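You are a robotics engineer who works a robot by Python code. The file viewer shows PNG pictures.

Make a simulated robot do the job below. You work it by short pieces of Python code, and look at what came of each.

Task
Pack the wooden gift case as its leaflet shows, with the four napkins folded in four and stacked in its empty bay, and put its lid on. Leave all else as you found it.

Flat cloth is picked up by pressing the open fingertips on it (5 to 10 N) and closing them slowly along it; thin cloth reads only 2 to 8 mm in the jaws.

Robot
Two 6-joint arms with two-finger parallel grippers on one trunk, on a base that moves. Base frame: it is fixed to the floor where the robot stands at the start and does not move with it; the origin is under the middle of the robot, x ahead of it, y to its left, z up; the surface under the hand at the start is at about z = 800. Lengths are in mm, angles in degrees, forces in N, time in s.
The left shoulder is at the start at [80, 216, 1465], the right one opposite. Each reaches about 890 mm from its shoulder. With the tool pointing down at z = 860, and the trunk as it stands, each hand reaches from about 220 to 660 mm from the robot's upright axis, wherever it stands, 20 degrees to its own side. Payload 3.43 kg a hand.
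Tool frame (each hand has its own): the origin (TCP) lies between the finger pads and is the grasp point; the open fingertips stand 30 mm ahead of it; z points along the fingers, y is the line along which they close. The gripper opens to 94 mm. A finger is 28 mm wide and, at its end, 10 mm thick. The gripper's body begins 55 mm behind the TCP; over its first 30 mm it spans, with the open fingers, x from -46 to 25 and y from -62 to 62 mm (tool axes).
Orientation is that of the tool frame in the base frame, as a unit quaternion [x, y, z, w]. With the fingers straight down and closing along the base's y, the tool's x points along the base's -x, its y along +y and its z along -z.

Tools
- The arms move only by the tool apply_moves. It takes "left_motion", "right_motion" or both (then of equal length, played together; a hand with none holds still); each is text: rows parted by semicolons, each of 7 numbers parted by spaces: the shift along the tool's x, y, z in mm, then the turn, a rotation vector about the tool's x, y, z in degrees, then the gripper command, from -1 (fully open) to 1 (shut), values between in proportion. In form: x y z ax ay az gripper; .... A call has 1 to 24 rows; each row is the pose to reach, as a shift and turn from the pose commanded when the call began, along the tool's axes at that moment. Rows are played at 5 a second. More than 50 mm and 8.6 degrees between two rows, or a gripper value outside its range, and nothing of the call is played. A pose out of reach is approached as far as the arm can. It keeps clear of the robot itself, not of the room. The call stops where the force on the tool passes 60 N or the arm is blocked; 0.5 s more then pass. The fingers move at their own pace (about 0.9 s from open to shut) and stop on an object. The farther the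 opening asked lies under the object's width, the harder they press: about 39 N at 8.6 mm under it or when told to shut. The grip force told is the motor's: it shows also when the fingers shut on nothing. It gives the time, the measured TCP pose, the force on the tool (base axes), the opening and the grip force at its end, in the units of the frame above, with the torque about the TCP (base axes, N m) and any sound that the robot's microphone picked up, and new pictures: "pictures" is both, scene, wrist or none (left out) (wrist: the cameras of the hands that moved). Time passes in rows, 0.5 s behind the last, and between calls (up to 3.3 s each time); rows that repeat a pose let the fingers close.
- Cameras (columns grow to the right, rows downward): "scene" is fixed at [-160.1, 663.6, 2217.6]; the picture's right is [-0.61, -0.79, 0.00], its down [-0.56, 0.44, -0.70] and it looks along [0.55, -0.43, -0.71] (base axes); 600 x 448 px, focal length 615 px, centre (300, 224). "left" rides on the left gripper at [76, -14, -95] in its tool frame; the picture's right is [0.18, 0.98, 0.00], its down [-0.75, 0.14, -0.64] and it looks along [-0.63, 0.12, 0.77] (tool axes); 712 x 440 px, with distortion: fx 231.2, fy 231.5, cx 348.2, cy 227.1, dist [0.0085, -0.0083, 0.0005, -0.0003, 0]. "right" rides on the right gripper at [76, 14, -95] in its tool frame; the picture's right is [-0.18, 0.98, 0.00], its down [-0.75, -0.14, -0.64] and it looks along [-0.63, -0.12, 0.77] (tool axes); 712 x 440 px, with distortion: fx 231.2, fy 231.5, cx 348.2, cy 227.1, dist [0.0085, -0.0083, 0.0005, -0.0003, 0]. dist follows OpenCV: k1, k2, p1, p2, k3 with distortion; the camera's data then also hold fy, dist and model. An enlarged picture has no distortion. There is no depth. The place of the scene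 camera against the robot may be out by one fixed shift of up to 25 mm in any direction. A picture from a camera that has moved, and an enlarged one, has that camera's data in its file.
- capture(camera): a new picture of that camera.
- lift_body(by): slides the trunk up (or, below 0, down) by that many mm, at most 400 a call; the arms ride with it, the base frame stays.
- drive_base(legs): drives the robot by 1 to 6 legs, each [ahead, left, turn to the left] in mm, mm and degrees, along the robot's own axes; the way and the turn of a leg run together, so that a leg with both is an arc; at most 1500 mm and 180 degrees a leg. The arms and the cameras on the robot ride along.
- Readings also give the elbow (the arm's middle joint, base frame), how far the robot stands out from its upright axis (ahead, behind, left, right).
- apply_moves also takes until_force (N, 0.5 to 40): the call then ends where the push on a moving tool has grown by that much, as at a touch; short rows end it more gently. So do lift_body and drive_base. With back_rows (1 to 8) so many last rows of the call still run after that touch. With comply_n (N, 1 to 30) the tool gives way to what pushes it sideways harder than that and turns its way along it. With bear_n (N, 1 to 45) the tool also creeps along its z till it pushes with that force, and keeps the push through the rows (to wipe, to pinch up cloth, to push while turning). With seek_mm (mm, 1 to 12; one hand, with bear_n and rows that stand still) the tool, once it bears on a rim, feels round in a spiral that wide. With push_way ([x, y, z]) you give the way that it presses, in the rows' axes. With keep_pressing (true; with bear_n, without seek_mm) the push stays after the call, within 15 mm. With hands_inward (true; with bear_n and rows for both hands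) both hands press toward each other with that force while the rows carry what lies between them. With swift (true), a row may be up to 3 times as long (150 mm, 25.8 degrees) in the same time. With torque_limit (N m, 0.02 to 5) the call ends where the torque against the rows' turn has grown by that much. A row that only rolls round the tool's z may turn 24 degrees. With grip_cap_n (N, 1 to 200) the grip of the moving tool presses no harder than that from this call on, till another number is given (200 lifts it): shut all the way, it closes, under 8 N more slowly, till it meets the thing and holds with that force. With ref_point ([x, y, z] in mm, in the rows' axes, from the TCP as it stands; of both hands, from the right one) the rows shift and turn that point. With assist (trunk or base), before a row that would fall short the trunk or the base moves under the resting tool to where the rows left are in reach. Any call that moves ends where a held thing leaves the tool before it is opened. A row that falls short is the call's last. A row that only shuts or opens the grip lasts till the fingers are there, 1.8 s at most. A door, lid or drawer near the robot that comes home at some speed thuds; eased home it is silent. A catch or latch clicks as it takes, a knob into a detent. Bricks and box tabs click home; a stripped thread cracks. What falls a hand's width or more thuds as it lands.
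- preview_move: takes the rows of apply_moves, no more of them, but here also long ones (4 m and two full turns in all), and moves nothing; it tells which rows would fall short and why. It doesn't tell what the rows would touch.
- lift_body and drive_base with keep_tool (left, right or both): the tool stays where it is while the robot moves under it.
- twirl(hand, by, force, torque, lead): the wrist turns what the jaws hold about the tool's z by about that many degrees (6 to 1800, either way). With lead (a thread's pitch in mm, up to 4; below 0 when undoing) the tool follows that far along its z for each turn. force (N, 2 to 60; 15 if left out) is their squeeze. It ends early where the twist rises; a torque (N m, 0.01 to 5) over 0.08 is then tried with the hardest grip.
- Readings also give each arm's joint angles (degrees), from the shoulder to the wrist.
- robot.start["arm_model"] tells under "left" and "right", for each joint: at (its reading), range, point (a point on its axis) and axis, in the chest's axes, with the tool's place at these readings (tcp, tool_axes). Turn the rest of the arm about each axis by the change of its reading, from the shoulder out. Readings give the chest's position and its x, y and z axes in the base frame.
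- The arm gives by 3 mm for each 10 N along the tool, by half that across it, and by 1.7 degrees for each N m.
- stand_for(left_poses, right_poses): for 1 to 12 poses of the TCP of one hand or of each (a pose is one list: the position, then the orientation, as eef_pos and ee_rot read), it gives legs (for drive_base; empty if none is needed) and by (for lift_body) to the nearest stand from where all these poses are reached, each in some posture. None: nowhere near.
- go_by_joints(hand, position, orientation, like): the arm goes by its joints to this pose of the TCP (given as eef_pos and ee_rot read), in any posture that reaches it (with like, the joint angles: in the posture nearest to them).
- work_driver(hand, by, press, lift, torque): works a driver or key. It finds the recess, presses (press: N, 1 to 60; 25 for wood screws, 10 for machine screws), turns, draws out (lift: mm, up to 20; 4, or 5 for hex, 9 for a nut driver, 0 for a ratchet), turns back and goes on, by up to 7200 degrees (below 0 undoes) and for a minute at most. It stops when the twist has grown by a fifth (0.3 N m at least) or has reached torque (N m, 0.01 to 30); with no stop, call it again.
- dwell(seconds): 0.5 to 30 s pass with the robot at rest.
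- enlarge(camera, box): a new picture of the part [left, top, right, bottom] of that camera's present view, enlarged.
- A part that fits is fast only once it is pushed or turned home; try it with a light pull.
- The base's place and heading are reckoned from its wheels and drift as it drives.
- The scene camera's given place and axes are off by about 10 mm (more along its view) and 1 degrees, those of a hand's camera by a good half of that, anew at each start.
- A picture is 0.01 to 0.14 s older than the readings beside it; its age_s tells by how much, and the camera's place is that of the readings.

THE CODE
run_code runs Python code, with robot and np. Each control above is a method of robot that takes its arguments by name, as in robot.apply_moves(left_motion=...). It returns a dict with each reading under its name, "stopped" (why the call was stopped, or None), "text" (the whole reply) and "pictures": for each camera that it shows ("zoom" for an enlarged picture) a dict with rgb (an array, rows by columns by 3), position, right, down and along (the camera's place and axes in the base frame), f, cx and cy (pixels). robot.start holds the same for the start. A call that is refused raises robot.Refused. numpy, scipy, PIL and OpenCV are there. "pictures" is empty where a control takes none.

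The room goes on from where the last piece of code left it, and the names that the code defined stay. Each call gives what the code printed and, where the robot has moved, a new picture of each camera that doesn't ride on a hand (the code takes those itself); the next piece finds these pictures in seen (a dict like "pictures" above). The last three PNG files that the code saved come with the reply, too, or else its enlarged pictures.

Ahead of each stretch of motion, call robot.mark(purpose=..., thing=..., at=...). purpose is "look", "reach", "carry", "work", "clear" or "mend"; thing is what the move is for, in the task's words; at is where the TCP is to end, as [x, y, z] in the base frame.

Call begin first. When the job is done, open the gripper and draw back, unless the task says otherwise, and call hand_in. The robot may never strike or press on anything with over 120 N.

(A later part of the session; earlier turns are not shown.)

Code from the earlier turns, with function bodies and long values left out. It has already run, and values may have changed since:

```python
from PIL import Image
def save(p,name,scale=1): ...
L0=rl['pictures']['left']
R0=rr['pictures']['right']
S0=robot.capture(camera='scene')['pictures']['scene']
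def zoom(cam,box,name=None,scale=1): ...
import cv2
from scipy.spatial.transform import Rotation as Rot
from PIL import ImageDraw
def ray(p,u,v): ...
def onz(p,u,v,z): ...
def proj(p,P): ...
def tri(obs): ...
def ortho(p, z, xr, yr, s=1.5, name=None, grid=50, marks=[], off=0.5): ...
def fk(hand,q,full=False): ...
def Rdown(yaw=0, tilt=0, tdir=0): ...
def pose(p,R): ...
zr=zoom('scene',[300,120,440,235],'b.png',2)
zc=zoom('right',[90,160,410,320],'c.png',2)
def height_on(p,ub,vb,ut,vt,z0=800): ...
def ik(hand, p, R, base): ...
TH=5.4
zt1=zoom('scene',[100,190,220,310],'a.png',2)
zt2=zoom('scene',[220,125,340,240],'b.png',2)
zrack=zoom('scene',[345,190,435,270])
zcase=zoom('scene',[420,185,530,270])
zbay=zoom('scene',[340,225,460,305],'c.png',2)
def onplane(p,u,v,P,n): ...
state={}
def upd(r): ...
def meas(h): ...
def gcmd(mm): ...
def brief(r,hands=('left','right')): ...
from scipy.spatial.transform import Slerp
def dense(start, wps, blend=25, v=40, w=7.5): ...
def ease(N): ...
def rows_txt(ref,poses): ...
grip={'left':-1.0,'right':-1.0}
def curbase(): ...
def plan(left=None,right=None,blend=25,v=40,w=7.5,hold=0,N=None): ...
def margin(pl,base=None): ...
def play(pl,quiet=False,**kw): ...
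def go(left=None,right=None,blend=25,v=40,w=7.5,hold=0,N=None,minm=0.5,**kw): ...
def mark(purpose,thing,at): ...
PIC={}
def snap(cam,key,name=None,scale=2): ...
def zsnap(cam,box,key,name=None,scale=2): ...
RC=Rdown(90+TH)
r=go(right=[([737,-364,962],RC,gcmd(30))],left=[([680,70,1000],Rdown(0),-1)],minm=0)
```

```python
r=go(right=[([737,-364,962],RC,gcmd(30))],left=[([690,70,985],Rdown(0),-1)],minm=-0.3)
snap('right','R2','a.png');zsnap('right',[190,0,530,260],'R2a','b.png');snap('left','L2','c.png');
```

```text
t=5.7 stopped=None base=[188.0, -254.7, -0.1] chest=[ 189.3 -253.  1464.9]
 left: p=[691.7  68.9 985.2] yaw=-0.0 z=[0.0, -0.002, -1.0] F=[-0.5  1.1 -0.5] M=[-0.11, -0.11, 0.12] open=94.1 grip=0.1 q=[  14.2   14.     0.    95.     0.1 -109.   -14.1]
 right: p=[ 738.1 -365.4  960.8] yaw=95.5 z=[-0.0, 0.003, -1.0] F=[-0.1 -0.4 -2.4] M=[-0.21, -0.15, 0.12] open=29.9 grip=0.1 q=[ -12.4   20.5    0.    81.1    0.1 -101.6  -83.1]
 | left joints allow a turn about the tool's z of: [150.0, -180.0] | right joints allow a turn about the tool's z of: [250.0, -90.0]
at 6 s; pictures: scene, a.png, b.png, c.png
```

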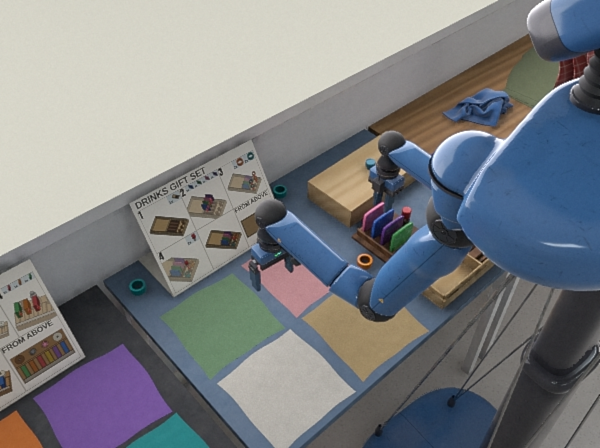

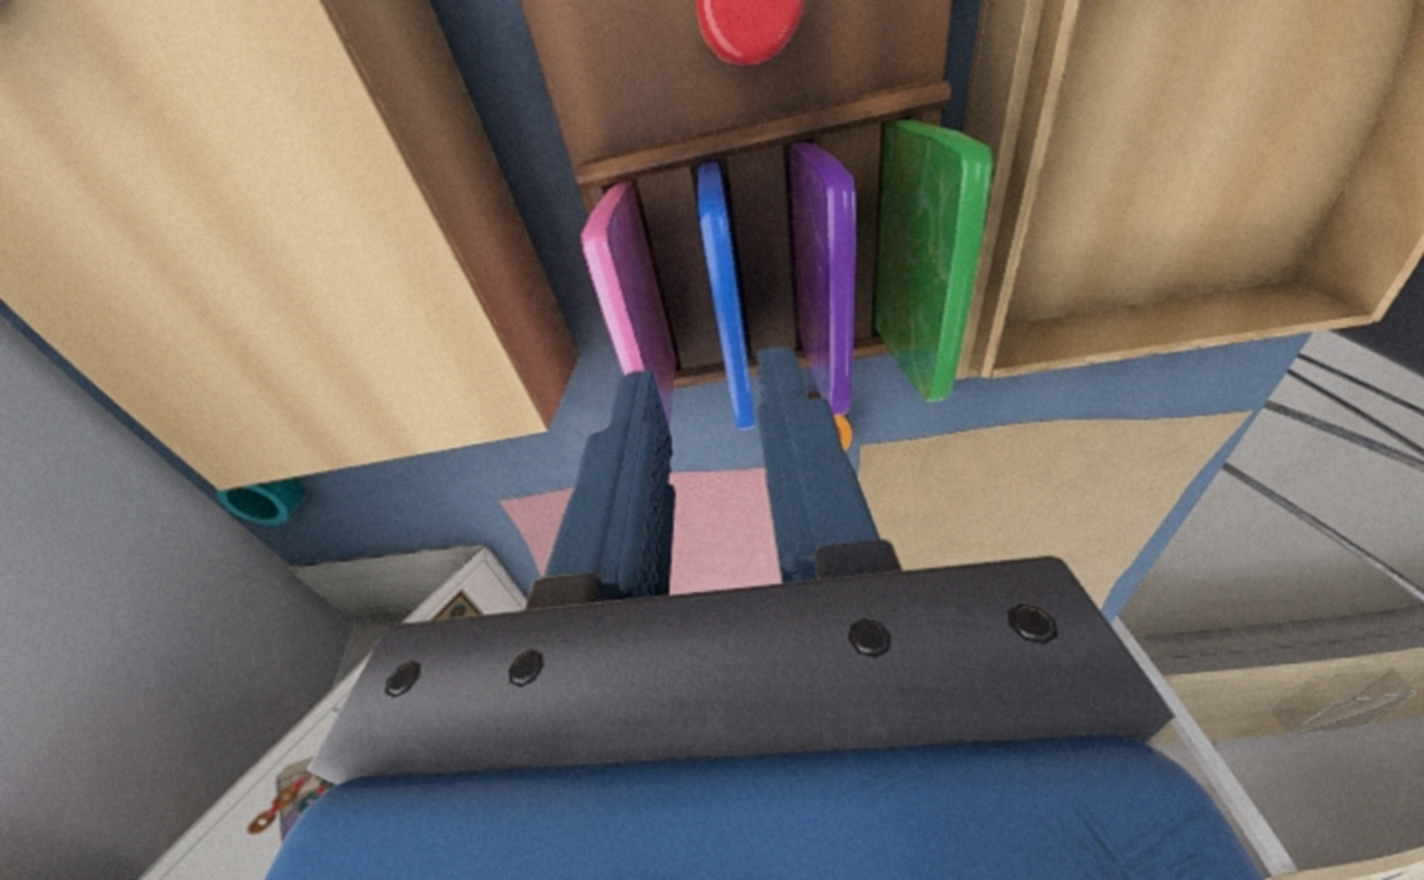

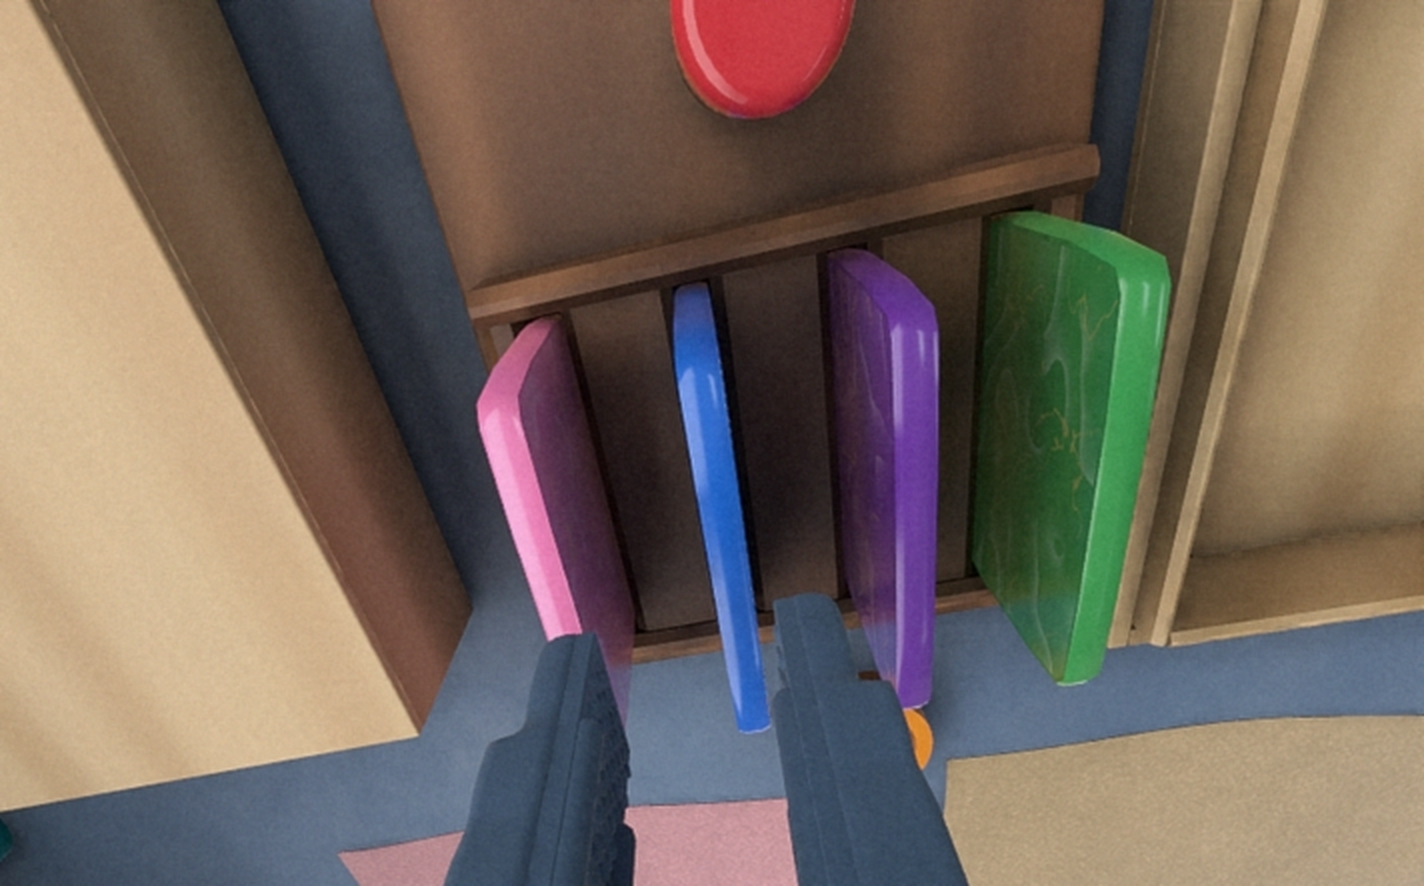

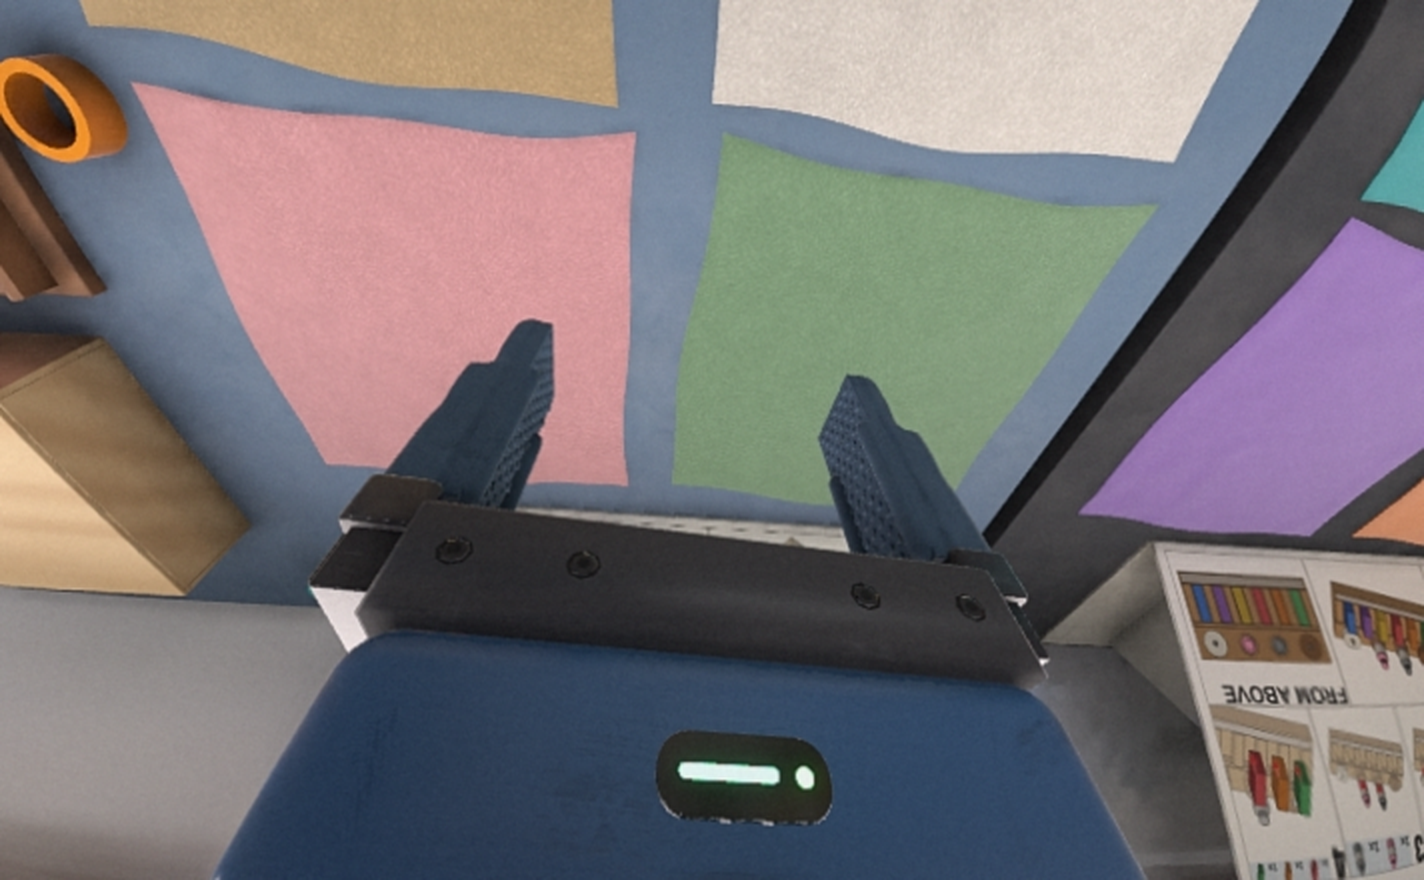

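```python
zsnap('right',[470,20,712,230],'R2b','a.png');zsnap('right',[80,150,330,310],'R2c','b.png');save(PIC['R1b'],'c.png',2)
PIC.update(L0=L0,R0=R0,S0=S0,zc=zc,zr=zr,zbay=zbay,zrack=zrack,zcase=zcase,zt1=zt1,zt2=zt2)
for k in ('R0','R1','R2','L0','L1','L2'):
    p=PIC[k];t,R=p['tcp'];print(k,np.round(R.inv().apply(p['position']-t),2).tolist(),np.round(R.inv().apply(p['along']),4).tolist())
```

```text
R0 [75.6, 13.7, -94.2] [-0.631, -0.1183, 0.7667]
R1 [75.41, 13.51, -94.38] [-0.6305, -0.1179, 0.7673]
R2 [76.89, 13.56, -94.52] [-0.6306, -0.118, 0.7671]
L0 [75.52, -13.85, -95.35] [-0.6318, 0.1184, 0.766]
L1 [75.43, -13.94, -95.47] [-0.631, 0.1187, 0.7667]
L2 [75.3, -13.99, -95.47] [-0.6303, 0.1196, 0.7671]
at 6 s; pictures: a.png, b.png, c.png
```

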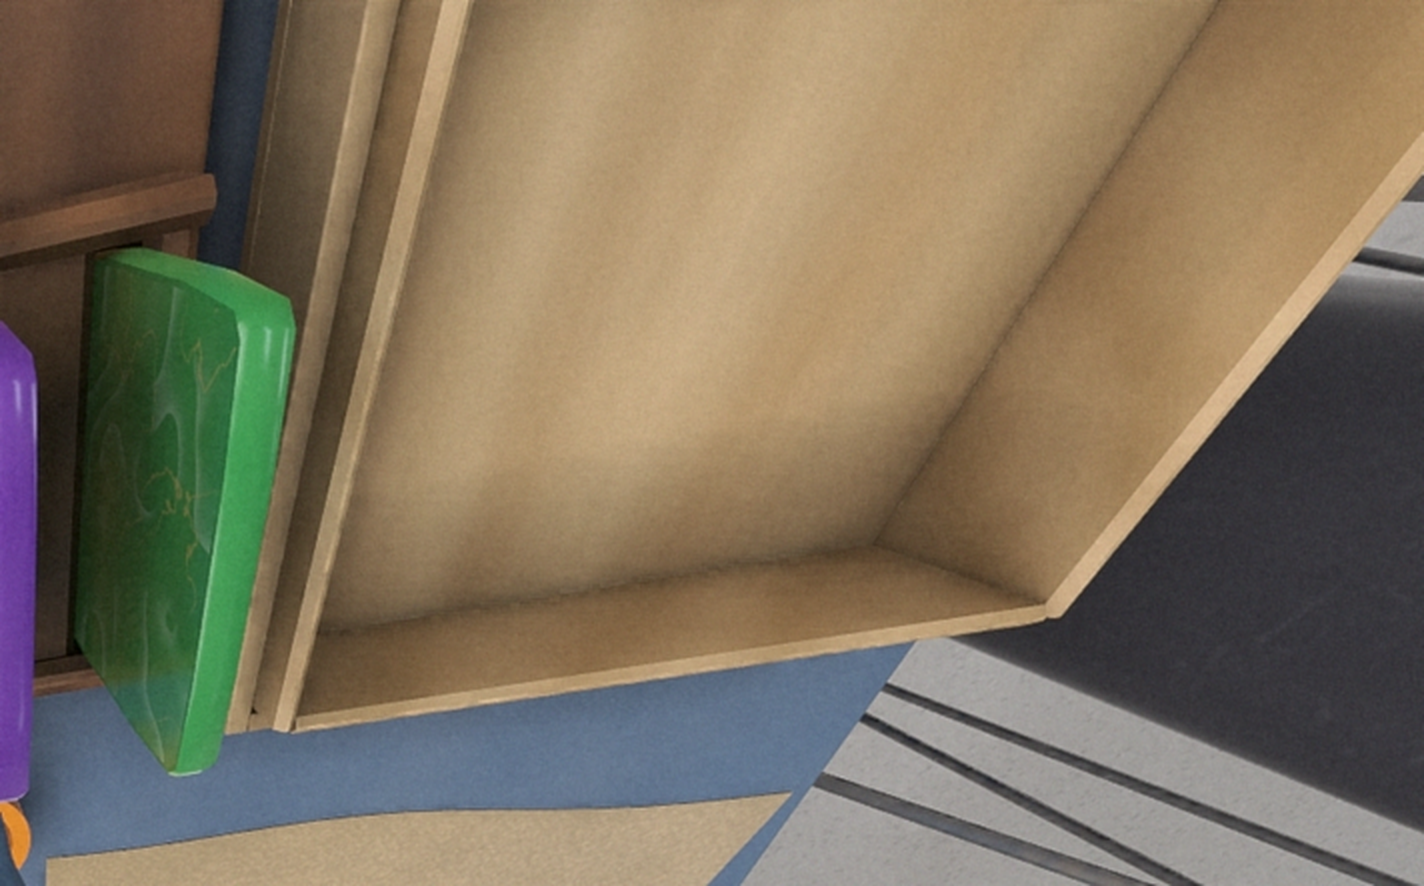

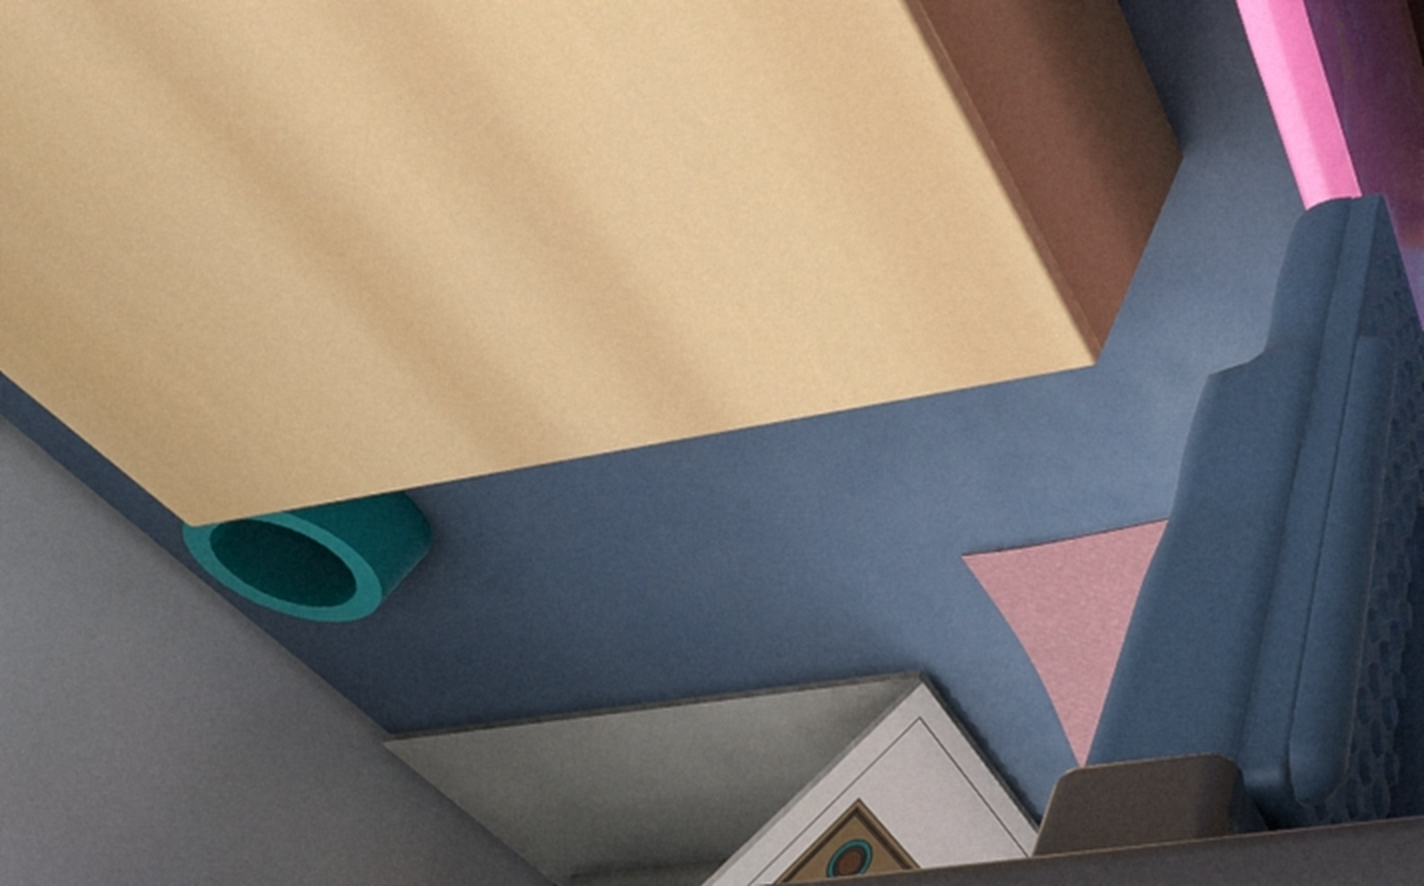

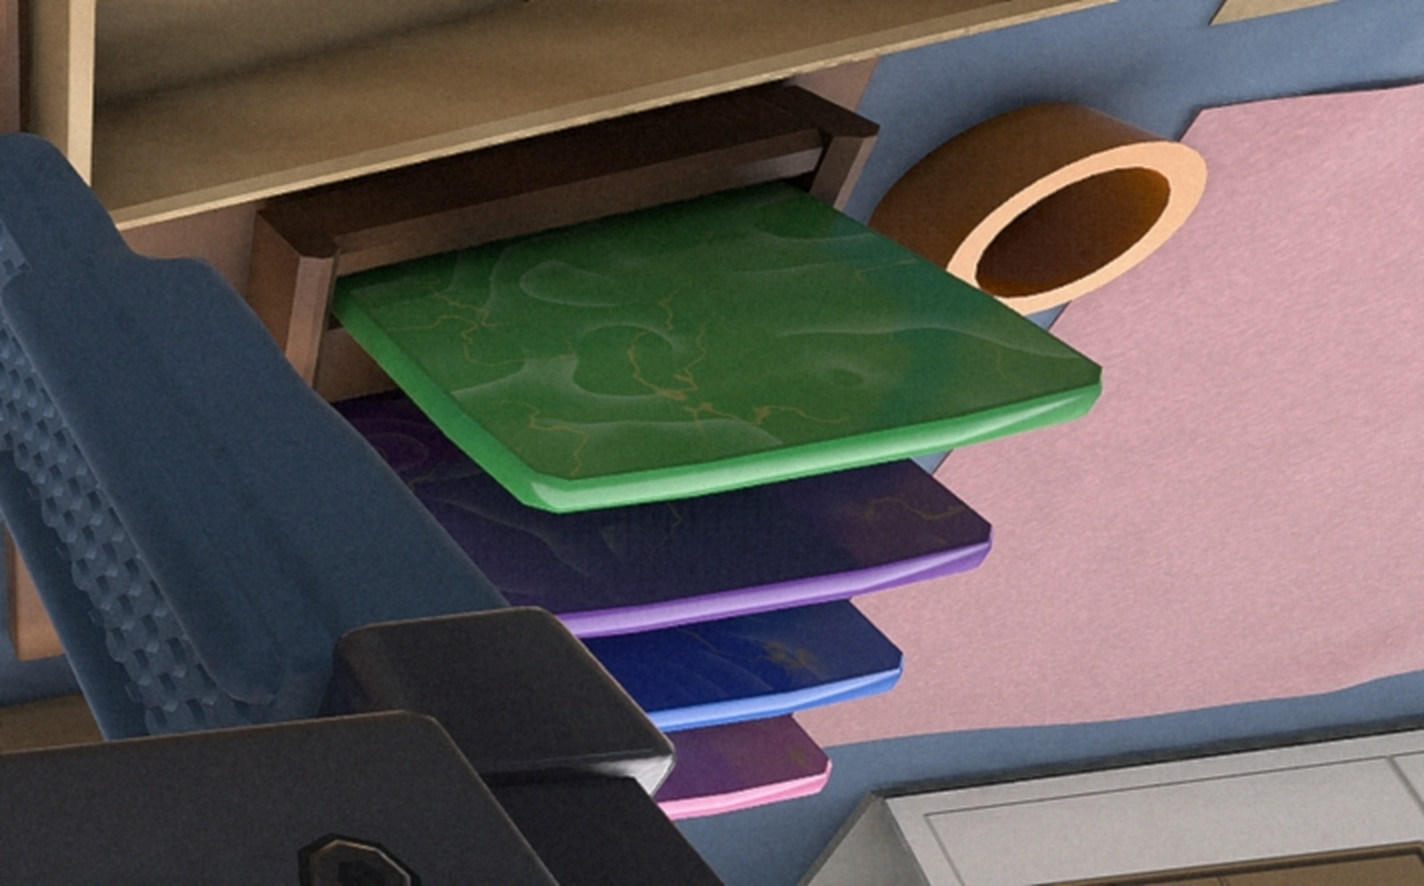

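```python
save(PIC['S1n'],'a.png',2)
```

```text
at 6 s; pictures: a.png
```

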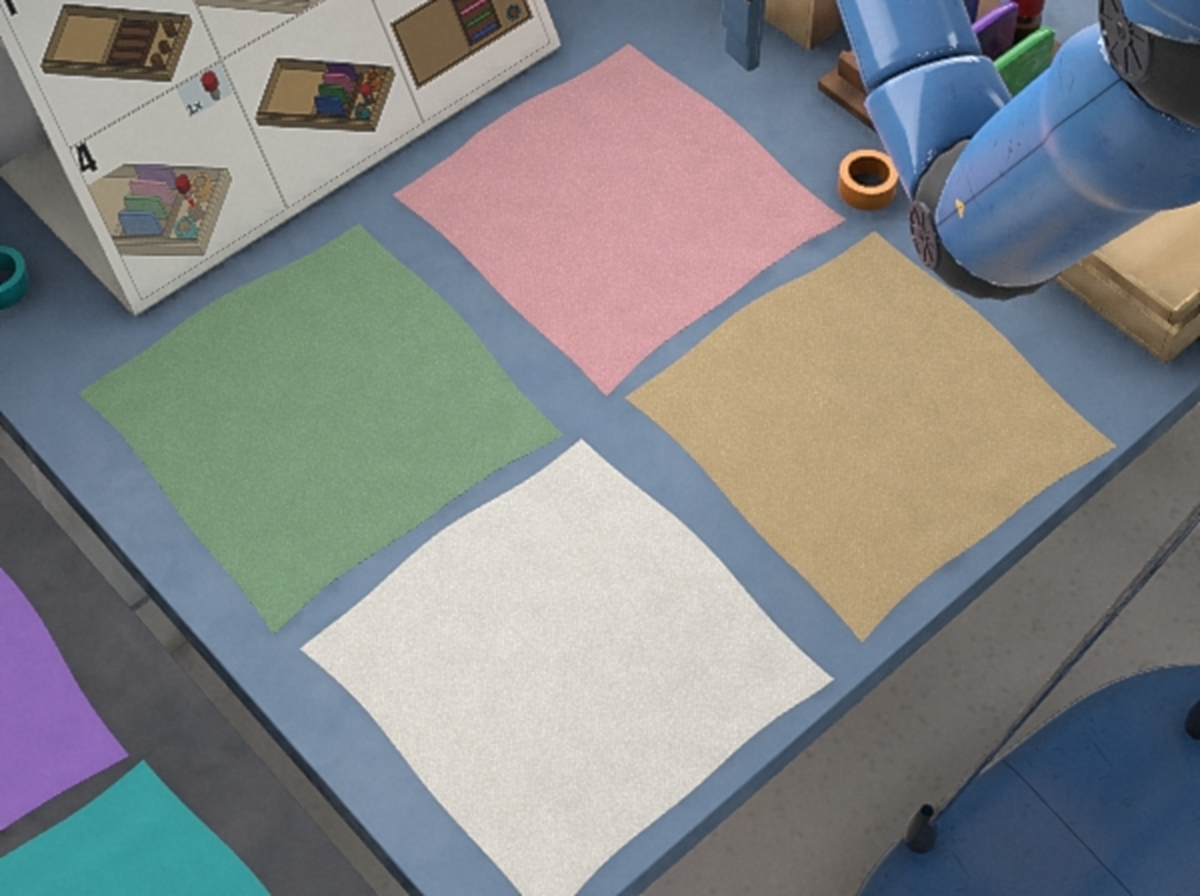

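```python
from scipy.optimize import least_squares
OBS={}
def add(key,**pts):
    for n,(u,v) in pts.items(): OBS[(key,n)]=(u/2,v/2)
add('L0',Tfr=(287,330),Tfl=(613,372),Wfr=(672,371),Wfl=(965,396),Pnr=(313,358),Pnl=(625,384),Gnr=(679,385),Gnl=(959,416),lidBnl=(260,481),lidTnl=(203,540),lidTfl=(303,648),caseBfl=(165,274))
add('L1',Tfr=(643,102),Tfl=(1039,175),Wfr=(1115,174),Pnr=(657,150),Pnl=(1043,195),Gnr=(1113,196),Gnl=(1412,258),Pfr=(643,461),Gfl=(1162,502))
add('L1a',Tfr=(1315,280),Pnr=(1346,389),caseBfl=(1021,36),or1=(1202,430))
add('L2',Tfr=(87,26),Tfl=(618,107),Wfr=(712,103),Wfl=(1174,162),Pnr=(131,82),Pnl=(636,132),Gnr=(723,132),Gnl=(1159,205),Pfr=(327,463),Pfl=(628,486),Gfr=(672,484),lidBfl=(251,524),lidTfl=(185,595),lidBnl=(102,338))
add('R0',Tnr=(888,261),Tnl=(1410,154),Tfr=(875,553),Tfl=(1204,510),Pnl=(1206,517),Wfr=(1272,492),Pnr=(887,567))
add('zc',caseBnl=(1254,129),post1=(248,581),sock=(403,634),rimInr=(76,539),rimInl=(1238,265))
add('R1a',post1=(291,313),sock=(440,562),post2=(520,793),rimInr=(13,190))
add('R1b',Tfr=(1210,24),Pnr=(1200,108),or1=(1075,227))
add('R2a',lidBnl=(472,608),lidTnl=(420,736),Pfr=(338,853),Tfr=(947,759))
add('R2b',Tfr=(47,857),Tnr=(792,792),rimInl=(1046,603),rimIfl=(301,715))
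add('R2c',lidBnl=(1183,156),lidTnl=(1098,364),lidTfl=(190,527),Pfr=(961,555))
add('S1n',Pfr=(628,43),Pfl=(394,195),Pnl=(609,395),Pnr=(846,219),Tfr=(874,231),Tfl=(625,398),Tnl=(863,641),Tnr=(1115,446),Gfr=(360,225),Gfl=(81,393),Gnl=(274,633),Gnr=(561,434),Wfr=(582,439),Wfl=(300,649),Wnr=(834,679))
add('S1a',caseBnl=(450,235),Tnr=(386,339),Tnl=(72,581))
add('zr',lidBnl=(441,840),lidTnl=(452,714),lidBfl=(113,610),lidTfl=(116,480),lidBnr=(1034,412),lidTnr=(1060,282),lidTfr=(726,87))
add('zbay',caseBfl=(518,505),or1=(249,393),Tfr=(265,549),Pnr=(189,520),rimIfl=(590,405))
add('zcase',post2=(606,295))
STAND={k:'0' for k in('L0','R0','zc')}
cur_stand='A'
for k in PIC: STAND.setdefault(k,'A')
CAL={'left':np.zeros(6),'right':np.zeros(6),'scene':np.zeros(6)};DRIFT={};PTS={};ZT=[800.]
def cam(p,cal=None,dr=None):
    if isinstance(p,str): key=p;p=PIC[key];dr=DRIFT.get(STAND.get(key)) if dr is None and 'hand' in p else dr
    h=p.get('hand','scene');c=CAL[h] if cal is None else cal
    A=np.array([p['right'],p['down'],p['along']],float).T
    pos=np.array(p['position'],float)
    Rm=p['tcp'][1].as_matrix() if h!='scene' else np.eye(3)
    pos=pos+Rm@c[:3];A=Rot.from_rotvec(Rm@np.radians(c[3:])).as_matrix()@A
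    if dr is not None:
        Z=Rot.from_euler('z',dr[2],degrees=True).as_matrix();c0=np.array([600,-300,0]);pos=Z@(pos-c0)+c0+[dr[0],dr[1],0];A=Z@A
    q=dict(p);q.update(position=pos,right=A[:,0],down=A[:,1],along=A[:,2]);return q
def ontable(n): return 1.0 if n[0] in 'TWGP' and len(n)==3 else (0.0 if n[:4]=='lidB' or n[:5]=='caseB' else None)
ZOBS=[]
def BA(ref='A',show=1.5):
    keys=sorted({k for k,n in OBS});names=sorted({n for k,n in OBS})
    names=[n for n in names if sum(1 for k,m in OBS if m==n)>=2 or ontable(n) is not None]
    stands=sorted({STAND[k] for k in keys if 'hand' in PIC[k]}-{ref});DRIFT.pop(ref,None)
    X0=[]
    for n in names:
        ob=[(cam(k),*OBS[(k,m)]) for k,m in OBS if m==n]
        X0.append(onz(*ob[0],ZT[0]) if ontable(n) is not None else tri(ob)[0])
    x0=np.r_[CAL['left'],CAL['right'],CAL['scene'],ZT[0],np.concatenate([DRIFT.get(s,np.zeros(3)) for s in stands]) if stands else [],np.ravel(X0)]
    idx={k:[(names.index(n),OBS[(k,n)]) for kk,n in OBS if kk==k and n in names] for k in keys};idx={k:v for k,v in idx.items() if v}
    o=19+3*len(stands)
    def f(x,det=False):
        cal={'left':x[:6],'right':x[6:12],'scene':x[12:18]};X=x[o:].reshape(-1,3);res=[];d=[]
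        for k,l in idx.items():
            p=PIC[k];h=p.get('hand','scene');s=STAND[k]
            dr=x[19+3*stands.index(s):22+3*stands.index(s)] if h!='scene' and s!=ref else None
            q=cam(p,cal[h],dr);P=X[[i for i,_ in l]];e=proj(q,P)-np.array([uv for _,uv in l])
            depth=(P-q['position'])@q['along'];mm=depth/q['f']
            sig=np.hypot(0.6,0.35/mm);res.append((e/sig[:,None]).ravel())
            if det: d+=[(k,names[i],np.round(ee*m,1).tolist()) for (i,_),ee,m in zip(l,e,mm) if np.linalg.norm(ee*m)>show]
        for i,n in enumerate(names):
            if ontable(n) is not None: res.append([(X[i,2]-x[18]-ontable(n))/0.5])
        res+=[x[:3]/3,x[3:6]/.5,x[6:9]/3,x[9:12]/.5,x[12:15]/15,x[15:18]/1,[(x[18]-800)/10]]+[[(x[18]-z)/0.5] for z in ZOBS]
        for j in range(len(stands)): res.append(x[19+3*j:22+3*j]/[5,5,.5])
        return d if det else np.concatenate(res)
    s=least_squares(f,x0,loss='soft_l1',f_scale=1.5);x=s.x
    sd=np.sqrt(np.diag(np.linalg.pinv(s.jac.T@s.jac)))
    CAL.update(left=x[:6],right=x[6:12],scene=x[12:18]);ZT[0]=x[18]
    for j,st in enumerate(stands): DRIFT[st]=x[19+3*j:22+3*j]
    for n,P in zip(names,x[o:].reshape(-1,3)): PTS[n]=P
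    print('rms',round(float(np.sqrt(np.mean(f(x)**2))),2),'zt',round(x[18],1),'+-',round(sd[18],1),{k:np.round(v,2).tolist() for k,v in DRIFT.items()})
    for i,h in enumerate(('left','right','scene')): print(h,np.round(CAL[h],2).tolist(),'sd',np.round(sd[6*i:6*i+6],2).tolist())
    print(f(x,True))
BA();print({k:np.round(v,1).tolist() for k,v in PTS.items()})
```

```text
rms 0.59 zt 798.0 +- 3.9 {'0': [-2.24, 0.72, 0.01]}
left [4.58, -2.93, -7.29, -0.01, 0.11, 0.03] sd [0.97, 0.72, 3.87, 0.07, 0.13, 0.07]
right [0.52, -3.3, 4.45, 0.39, 0.38, 0.49] sd [0.79, 0.73, 3.85, 0.08, 0.15, 0.1]
scene [3.83, -20.65, -14.51, -0.44, 0.6, 0.72] sd [4.85, 4.75, 5.75, 0.16, 0.16, 0.1]
[('L0', 'lidTfl', [0.2, 2.7]), ('R0', 'Tfl', [-2.8, -0.3]), ('S1n', 'Gnr', [1.8, 0.0])]
{'Gfl': [870.4, 328.8, 799.2], 'Gfr': [884.0, 81.9, 799.0], 'Gnl': [621.0, 318.6, 799.0], 'Gnr': [634.6, 70.6, 799.0], 'Pfl': [893.5, 44.6, 799.0], 'Pfr': [914.9, -202.1, 798.7], 'Pnl': [642.7, 25.3, 799.0], 'Pnr': [664.9, -221.9, 798.8], 'Tfl': [633.4, 16.4, 799.1], 'Tfr': [643.2, -233.0, 798.7], 'Tnl': [382.3, 9.0, 799.0], 'Tnr': [391.2, -238.9, 798.8], 'Wfl': [601.1, 311.0, 798.9], 'Wfr': [623.3, 62.6, 799.0], 'Wnr': [372.7, 42.4, 799.0], 'caseBfl': [611.3, -304.4, 798.1], 'caseBnl': [420.8, -321.4, 798.2], 'lidBfl': [1009.3, -295.3, 798.0], 'lidBnl': [820.7, -318.4, 798.3], 'lidBnr': [866.7, -706.5, 798.0], 'lidTfl': [1009.7, -295.1, 873.0], 'lidTnl': [820.8, -316.8, 872.0], 'or1': [678.5, -256.4, 818.6], 'post1': [492.4, -658.4, 845.2], 'post2': [600.4, -648.2, 846.7], 'rimIfl': [600.0, -315.5, 846.2], 'rimInl': [432.0, -330.0, 846.0], 'rimInr': [466.0, -699.0, 843.7], 'sock': [546.6, -653.9, 826.6]}
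at 6 s; pictures: none, as the robot has not moved
```

```python
def toolray(key,u,v):
    p=cam(PIC[key]);t,R=p['tcp'];o,d=ray(p,u/2,v/2);return R.inv().apply(o-t),R.inv().apply(d)
def pair(key,a,b,sep):
    oa,da=toolray(key,*a);ob,db=toolray(key,*b)
    s=np.linalg.lstsq(np.c_[da,-db],np.array([0,sep,0.]),rcond=None)[0]
    return oa+da*s[0],ob+db*s[1]
print(pair('R1a',(1060,684),(405,798),94.1))
print(pair('R2a',(775,600),(595,634),29.9))
print(pair('L2',(848,375),(552,323),94.1))
zsnap('left',[230,140,480,280],'L2f','a.png');zsnap('right',[280,160,430,260],'R2f','b.png');
```

```text
(array([12.5, 45.9, 30.5]), array([ 12.4, -48.2,  30.5]))
(array([17.1, 14.7, 24.4]), array([ 16.6, -15.2,  24.2]))
(array([14. , 45.7, 28.8]), array([ 14.3, -48.4,  29. ]))
at 6 s; pictures: a.png, b.png
```

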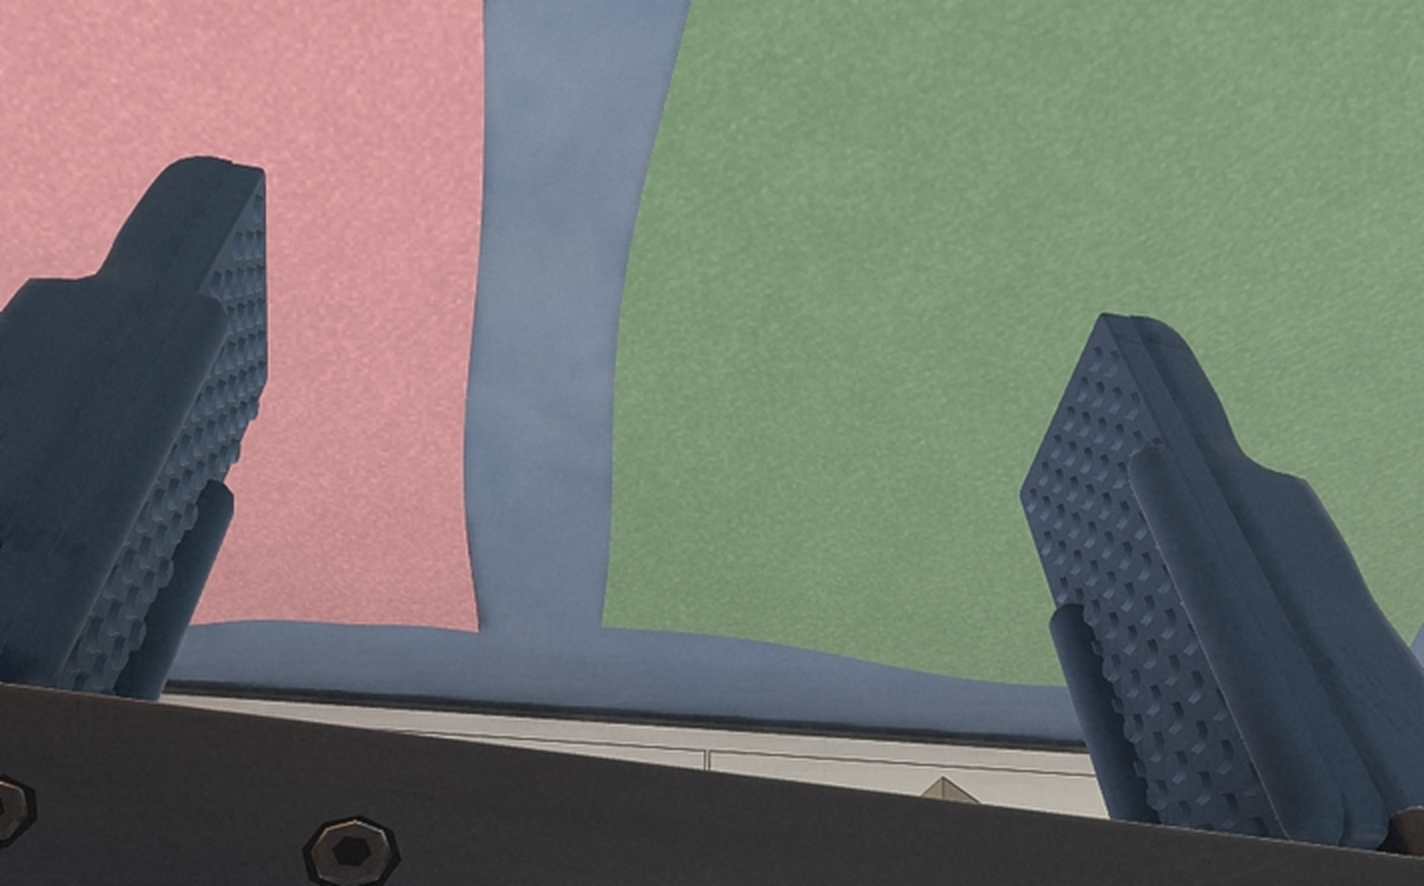

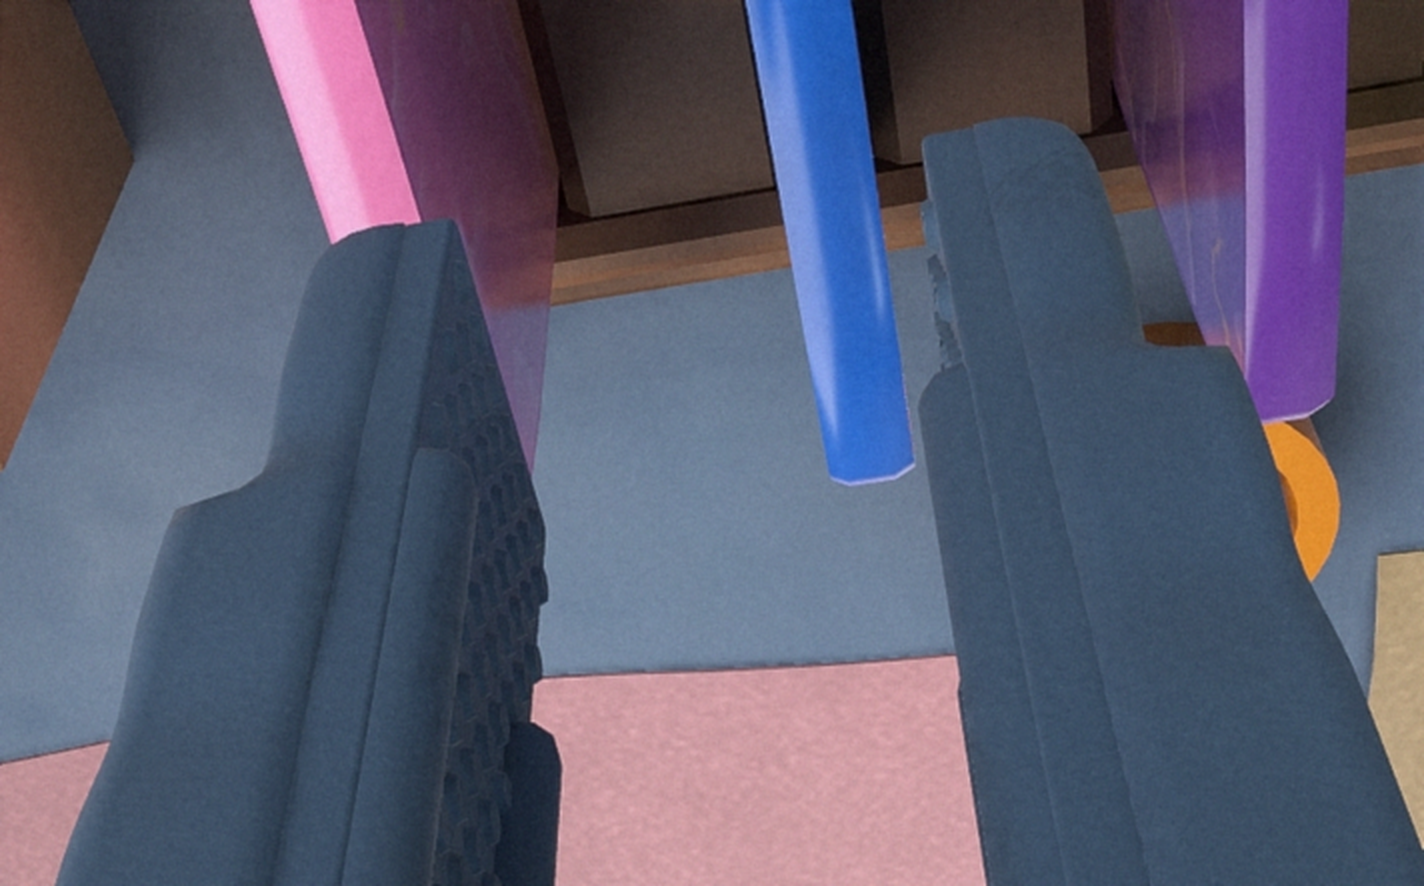

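```python
ZOBS[:]=[800.8];BA()
print(pair('L2f',(1102,314),(263,168),96.6),pair('L2f',(1021,495),(268,383),96.6))
print(pair('R1a',(1060,684),(405,798),96.6),pair('R2f',(924,138),(455,220),32.4))
print({k:np.round(v,1).tolist() for k,v in PTS.items()})
def orthoT(key,z,c,hx,hy,s=5,name=None,ang=None,grid=10,marks=[],circ=[]):
    # table-aligned map round c; up = ex, left = ey
    p=cam(key) if isinstance(key,str) else key
    a=np.radians(TH if ang is None else ang);e1=np.array([np.cos(a),np.sin(a),0]);e2=np.array([-e1[1],e1[0],0])
    U,V=np.meshgrid(hx-(np.arange(int(2*hx*s))+.5)/s,hy-(np.arange(int(2*hy*s))+.5)/s,indexing='ij')
    P=np.array([c[0],c[1],z])+U[...,None]*e1+V[...,None]*e2
    uv=(proj(p,P)-.5).astype(np.float32);im=cv2.remap(p['rgb'],uv[...,0],uv[...,1],cv2.INTER_CUBIC)
    I=Image.fromarray(im);D=ImageDraw.Draw(I,'RGBA')
    if grid:
        for u in range(-int(hx//grid)*grid,int(hx)+1,grid): D.line([(0,(hx-u)*s),(I.width,(hx-u)*s)],fill=(255,255,255,110 if u==0 else 40));D.text((2,(hx-u)*s),str(u),fill=(255,255,0,255))
        for v in range(-int(hy//grid)*grid,int(hy)+1,grid): D.line([((hy-v)*s,0),((hy-v)*s,I.height)],fill=(255,255,255,110 if v==0 else 40));D.text(((hy-v)*s+2,2),str(v),fill=(255,255,0,255))
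    for m in marks:
        d=np.array([m[0]-c[0],m[1]-c[1],0]);x=(hy-d@e2)*s;y=(hx-d@e1)*s;D.line([(x-6,y),(x+6,y)],fill=(255,0,0,255));D.line([(x,y-6),(x,y+6)],fill=(255,0,0,255))
    for m,r in circ:
        d=np.array([m[0]-c[0],m[1]-c[1],0]);x=(hy-d@e2)*s;y=(hx-d@e1)*s;D.ellipse([x-r*s,y-r*s,x+r*s,y+r*s],outline=(255,0,0,255))
    if name: I.save(name)
    return I
def side(ims,name):
    W=sum(i.width for i in ims);H=max(i.height for i in ims);I=Image.new('RGB',(W,H));x=0
    for i in ims: I.paste(i,(x,0));x+=i.width
    I.save(name)
d=PTS['rimInr']-PTS['rimInl'];print('case ang',np.degrees(np.arctan2(d[0],-d[1])),np.linalg.norm(d));d=PTS['post2']-PTS['post1'];print(np.degrees(np.arctan2(d[1],d[0])),np.linalg.norm(d))
side([orthoT(k,895,(712,-372),80,60,4.5) for k in('R2a','L1a','zrack')],'a.png')
orthoT('R1a',826,(538,-556),100,130,5,'b.png');
```

```text
rms 0.6 zt 800.7 +- 0.5 {'0': [-2.22, 0.71, 0.01]}
left [4.57, -2.98, -10.02, -0.01, 0.11, 0.03] sd [0.96, 0.72, 0.72, 0.07, 0.13, 0.07]
right [0.55, -3.31, 1.83, 0.38, 0.37, 0.49] sd [0.79, 0.73, 0.96, 0.08, 0.15, 0.1]
scene [4.06, -20.71, -11.94, -0.45, 0.6, 0.72] sd [4.83, 4.74, 4.48, 0.16, 0.16, 0.1]
[('L0', 'lidTfl', [0.2, 2.7]), ('R0', 'Tfl', [-2.9, -0.3]), ('S1n', 'Gnr', [1.7, 0.0])]
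(array([11.8, 47.4, 30.4]), array([ 12.1, -49.2,  30.5])) (array([-15.8,  47.6,  30.8]), array([-16.1, -49. ,  30.6]))
(array([10.8, 46.9, 31.1]), array([ 10.7, -49.7,  31. ])) (array([11.4, 14.9, 32.5]), array([ 11.3, -17.5,  32.5]))
{'Gfl': [870.4, 328.7, 802.0], 'Gfr': [883.9, 81.8, 801.8], 'Gnl': [621.0, 318.5, 801.8], 'Gnr': [634.6, 70.5, 801.7], 'Pfl': [893.5, 44.6, 801.8], 'Pfr': [914.8, -202.1, 801.4], 'Pnl': [642.7, 25.3, 801.7], 'Pnr': [664.9, -222.0, 801.5], 'Tfl': [633.4, 16.3, 801.9], 'Tfr': [643.2, -233.1, 801.4], 'Tnl': [382.3, 8.9, 801.7], 'Tnr': [391.3, -238.9, 801.6], 'Wfl': [601.1, 310.9, 801.7], 'Wfr': [623.3, 62.5, 801.7], 'Wnr': [372.8, 42.4, 801.7], 'caseBfl': [611.3, -304.4, 800.8], 'caseBnl': [420.8, -321.4, 801.0], 'lidBfl': [1009.2, -295.3, 800.7], 'lidBnl': [820.6, -318.4, 801.1], 'lidBnr': [866.6, -706.5, 800.7], 'lidTfl': [1009.6, -295.1, 875.7], 'lidTnl': [820.8, -316.8, 874.8], 'or1': [678.5, -256.4, 821.4], 'post1': [492.4, -658.4, 847.9], 'post2': [600.4, -648.1, 849.4], 'rimIfl': [600.0, -315.5, 848.9], 'rimInl': [432.0, -330.0, 848.7], 'rimInr': [466.0, -699.0, 846.4], 'sock': [546.6, -653.8, 829.3]}
case ang 5.260516423844212 370.53185092548574
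5.412190371620785 108.40247194198815
at 6 s; pictures: a.png, b.png
```

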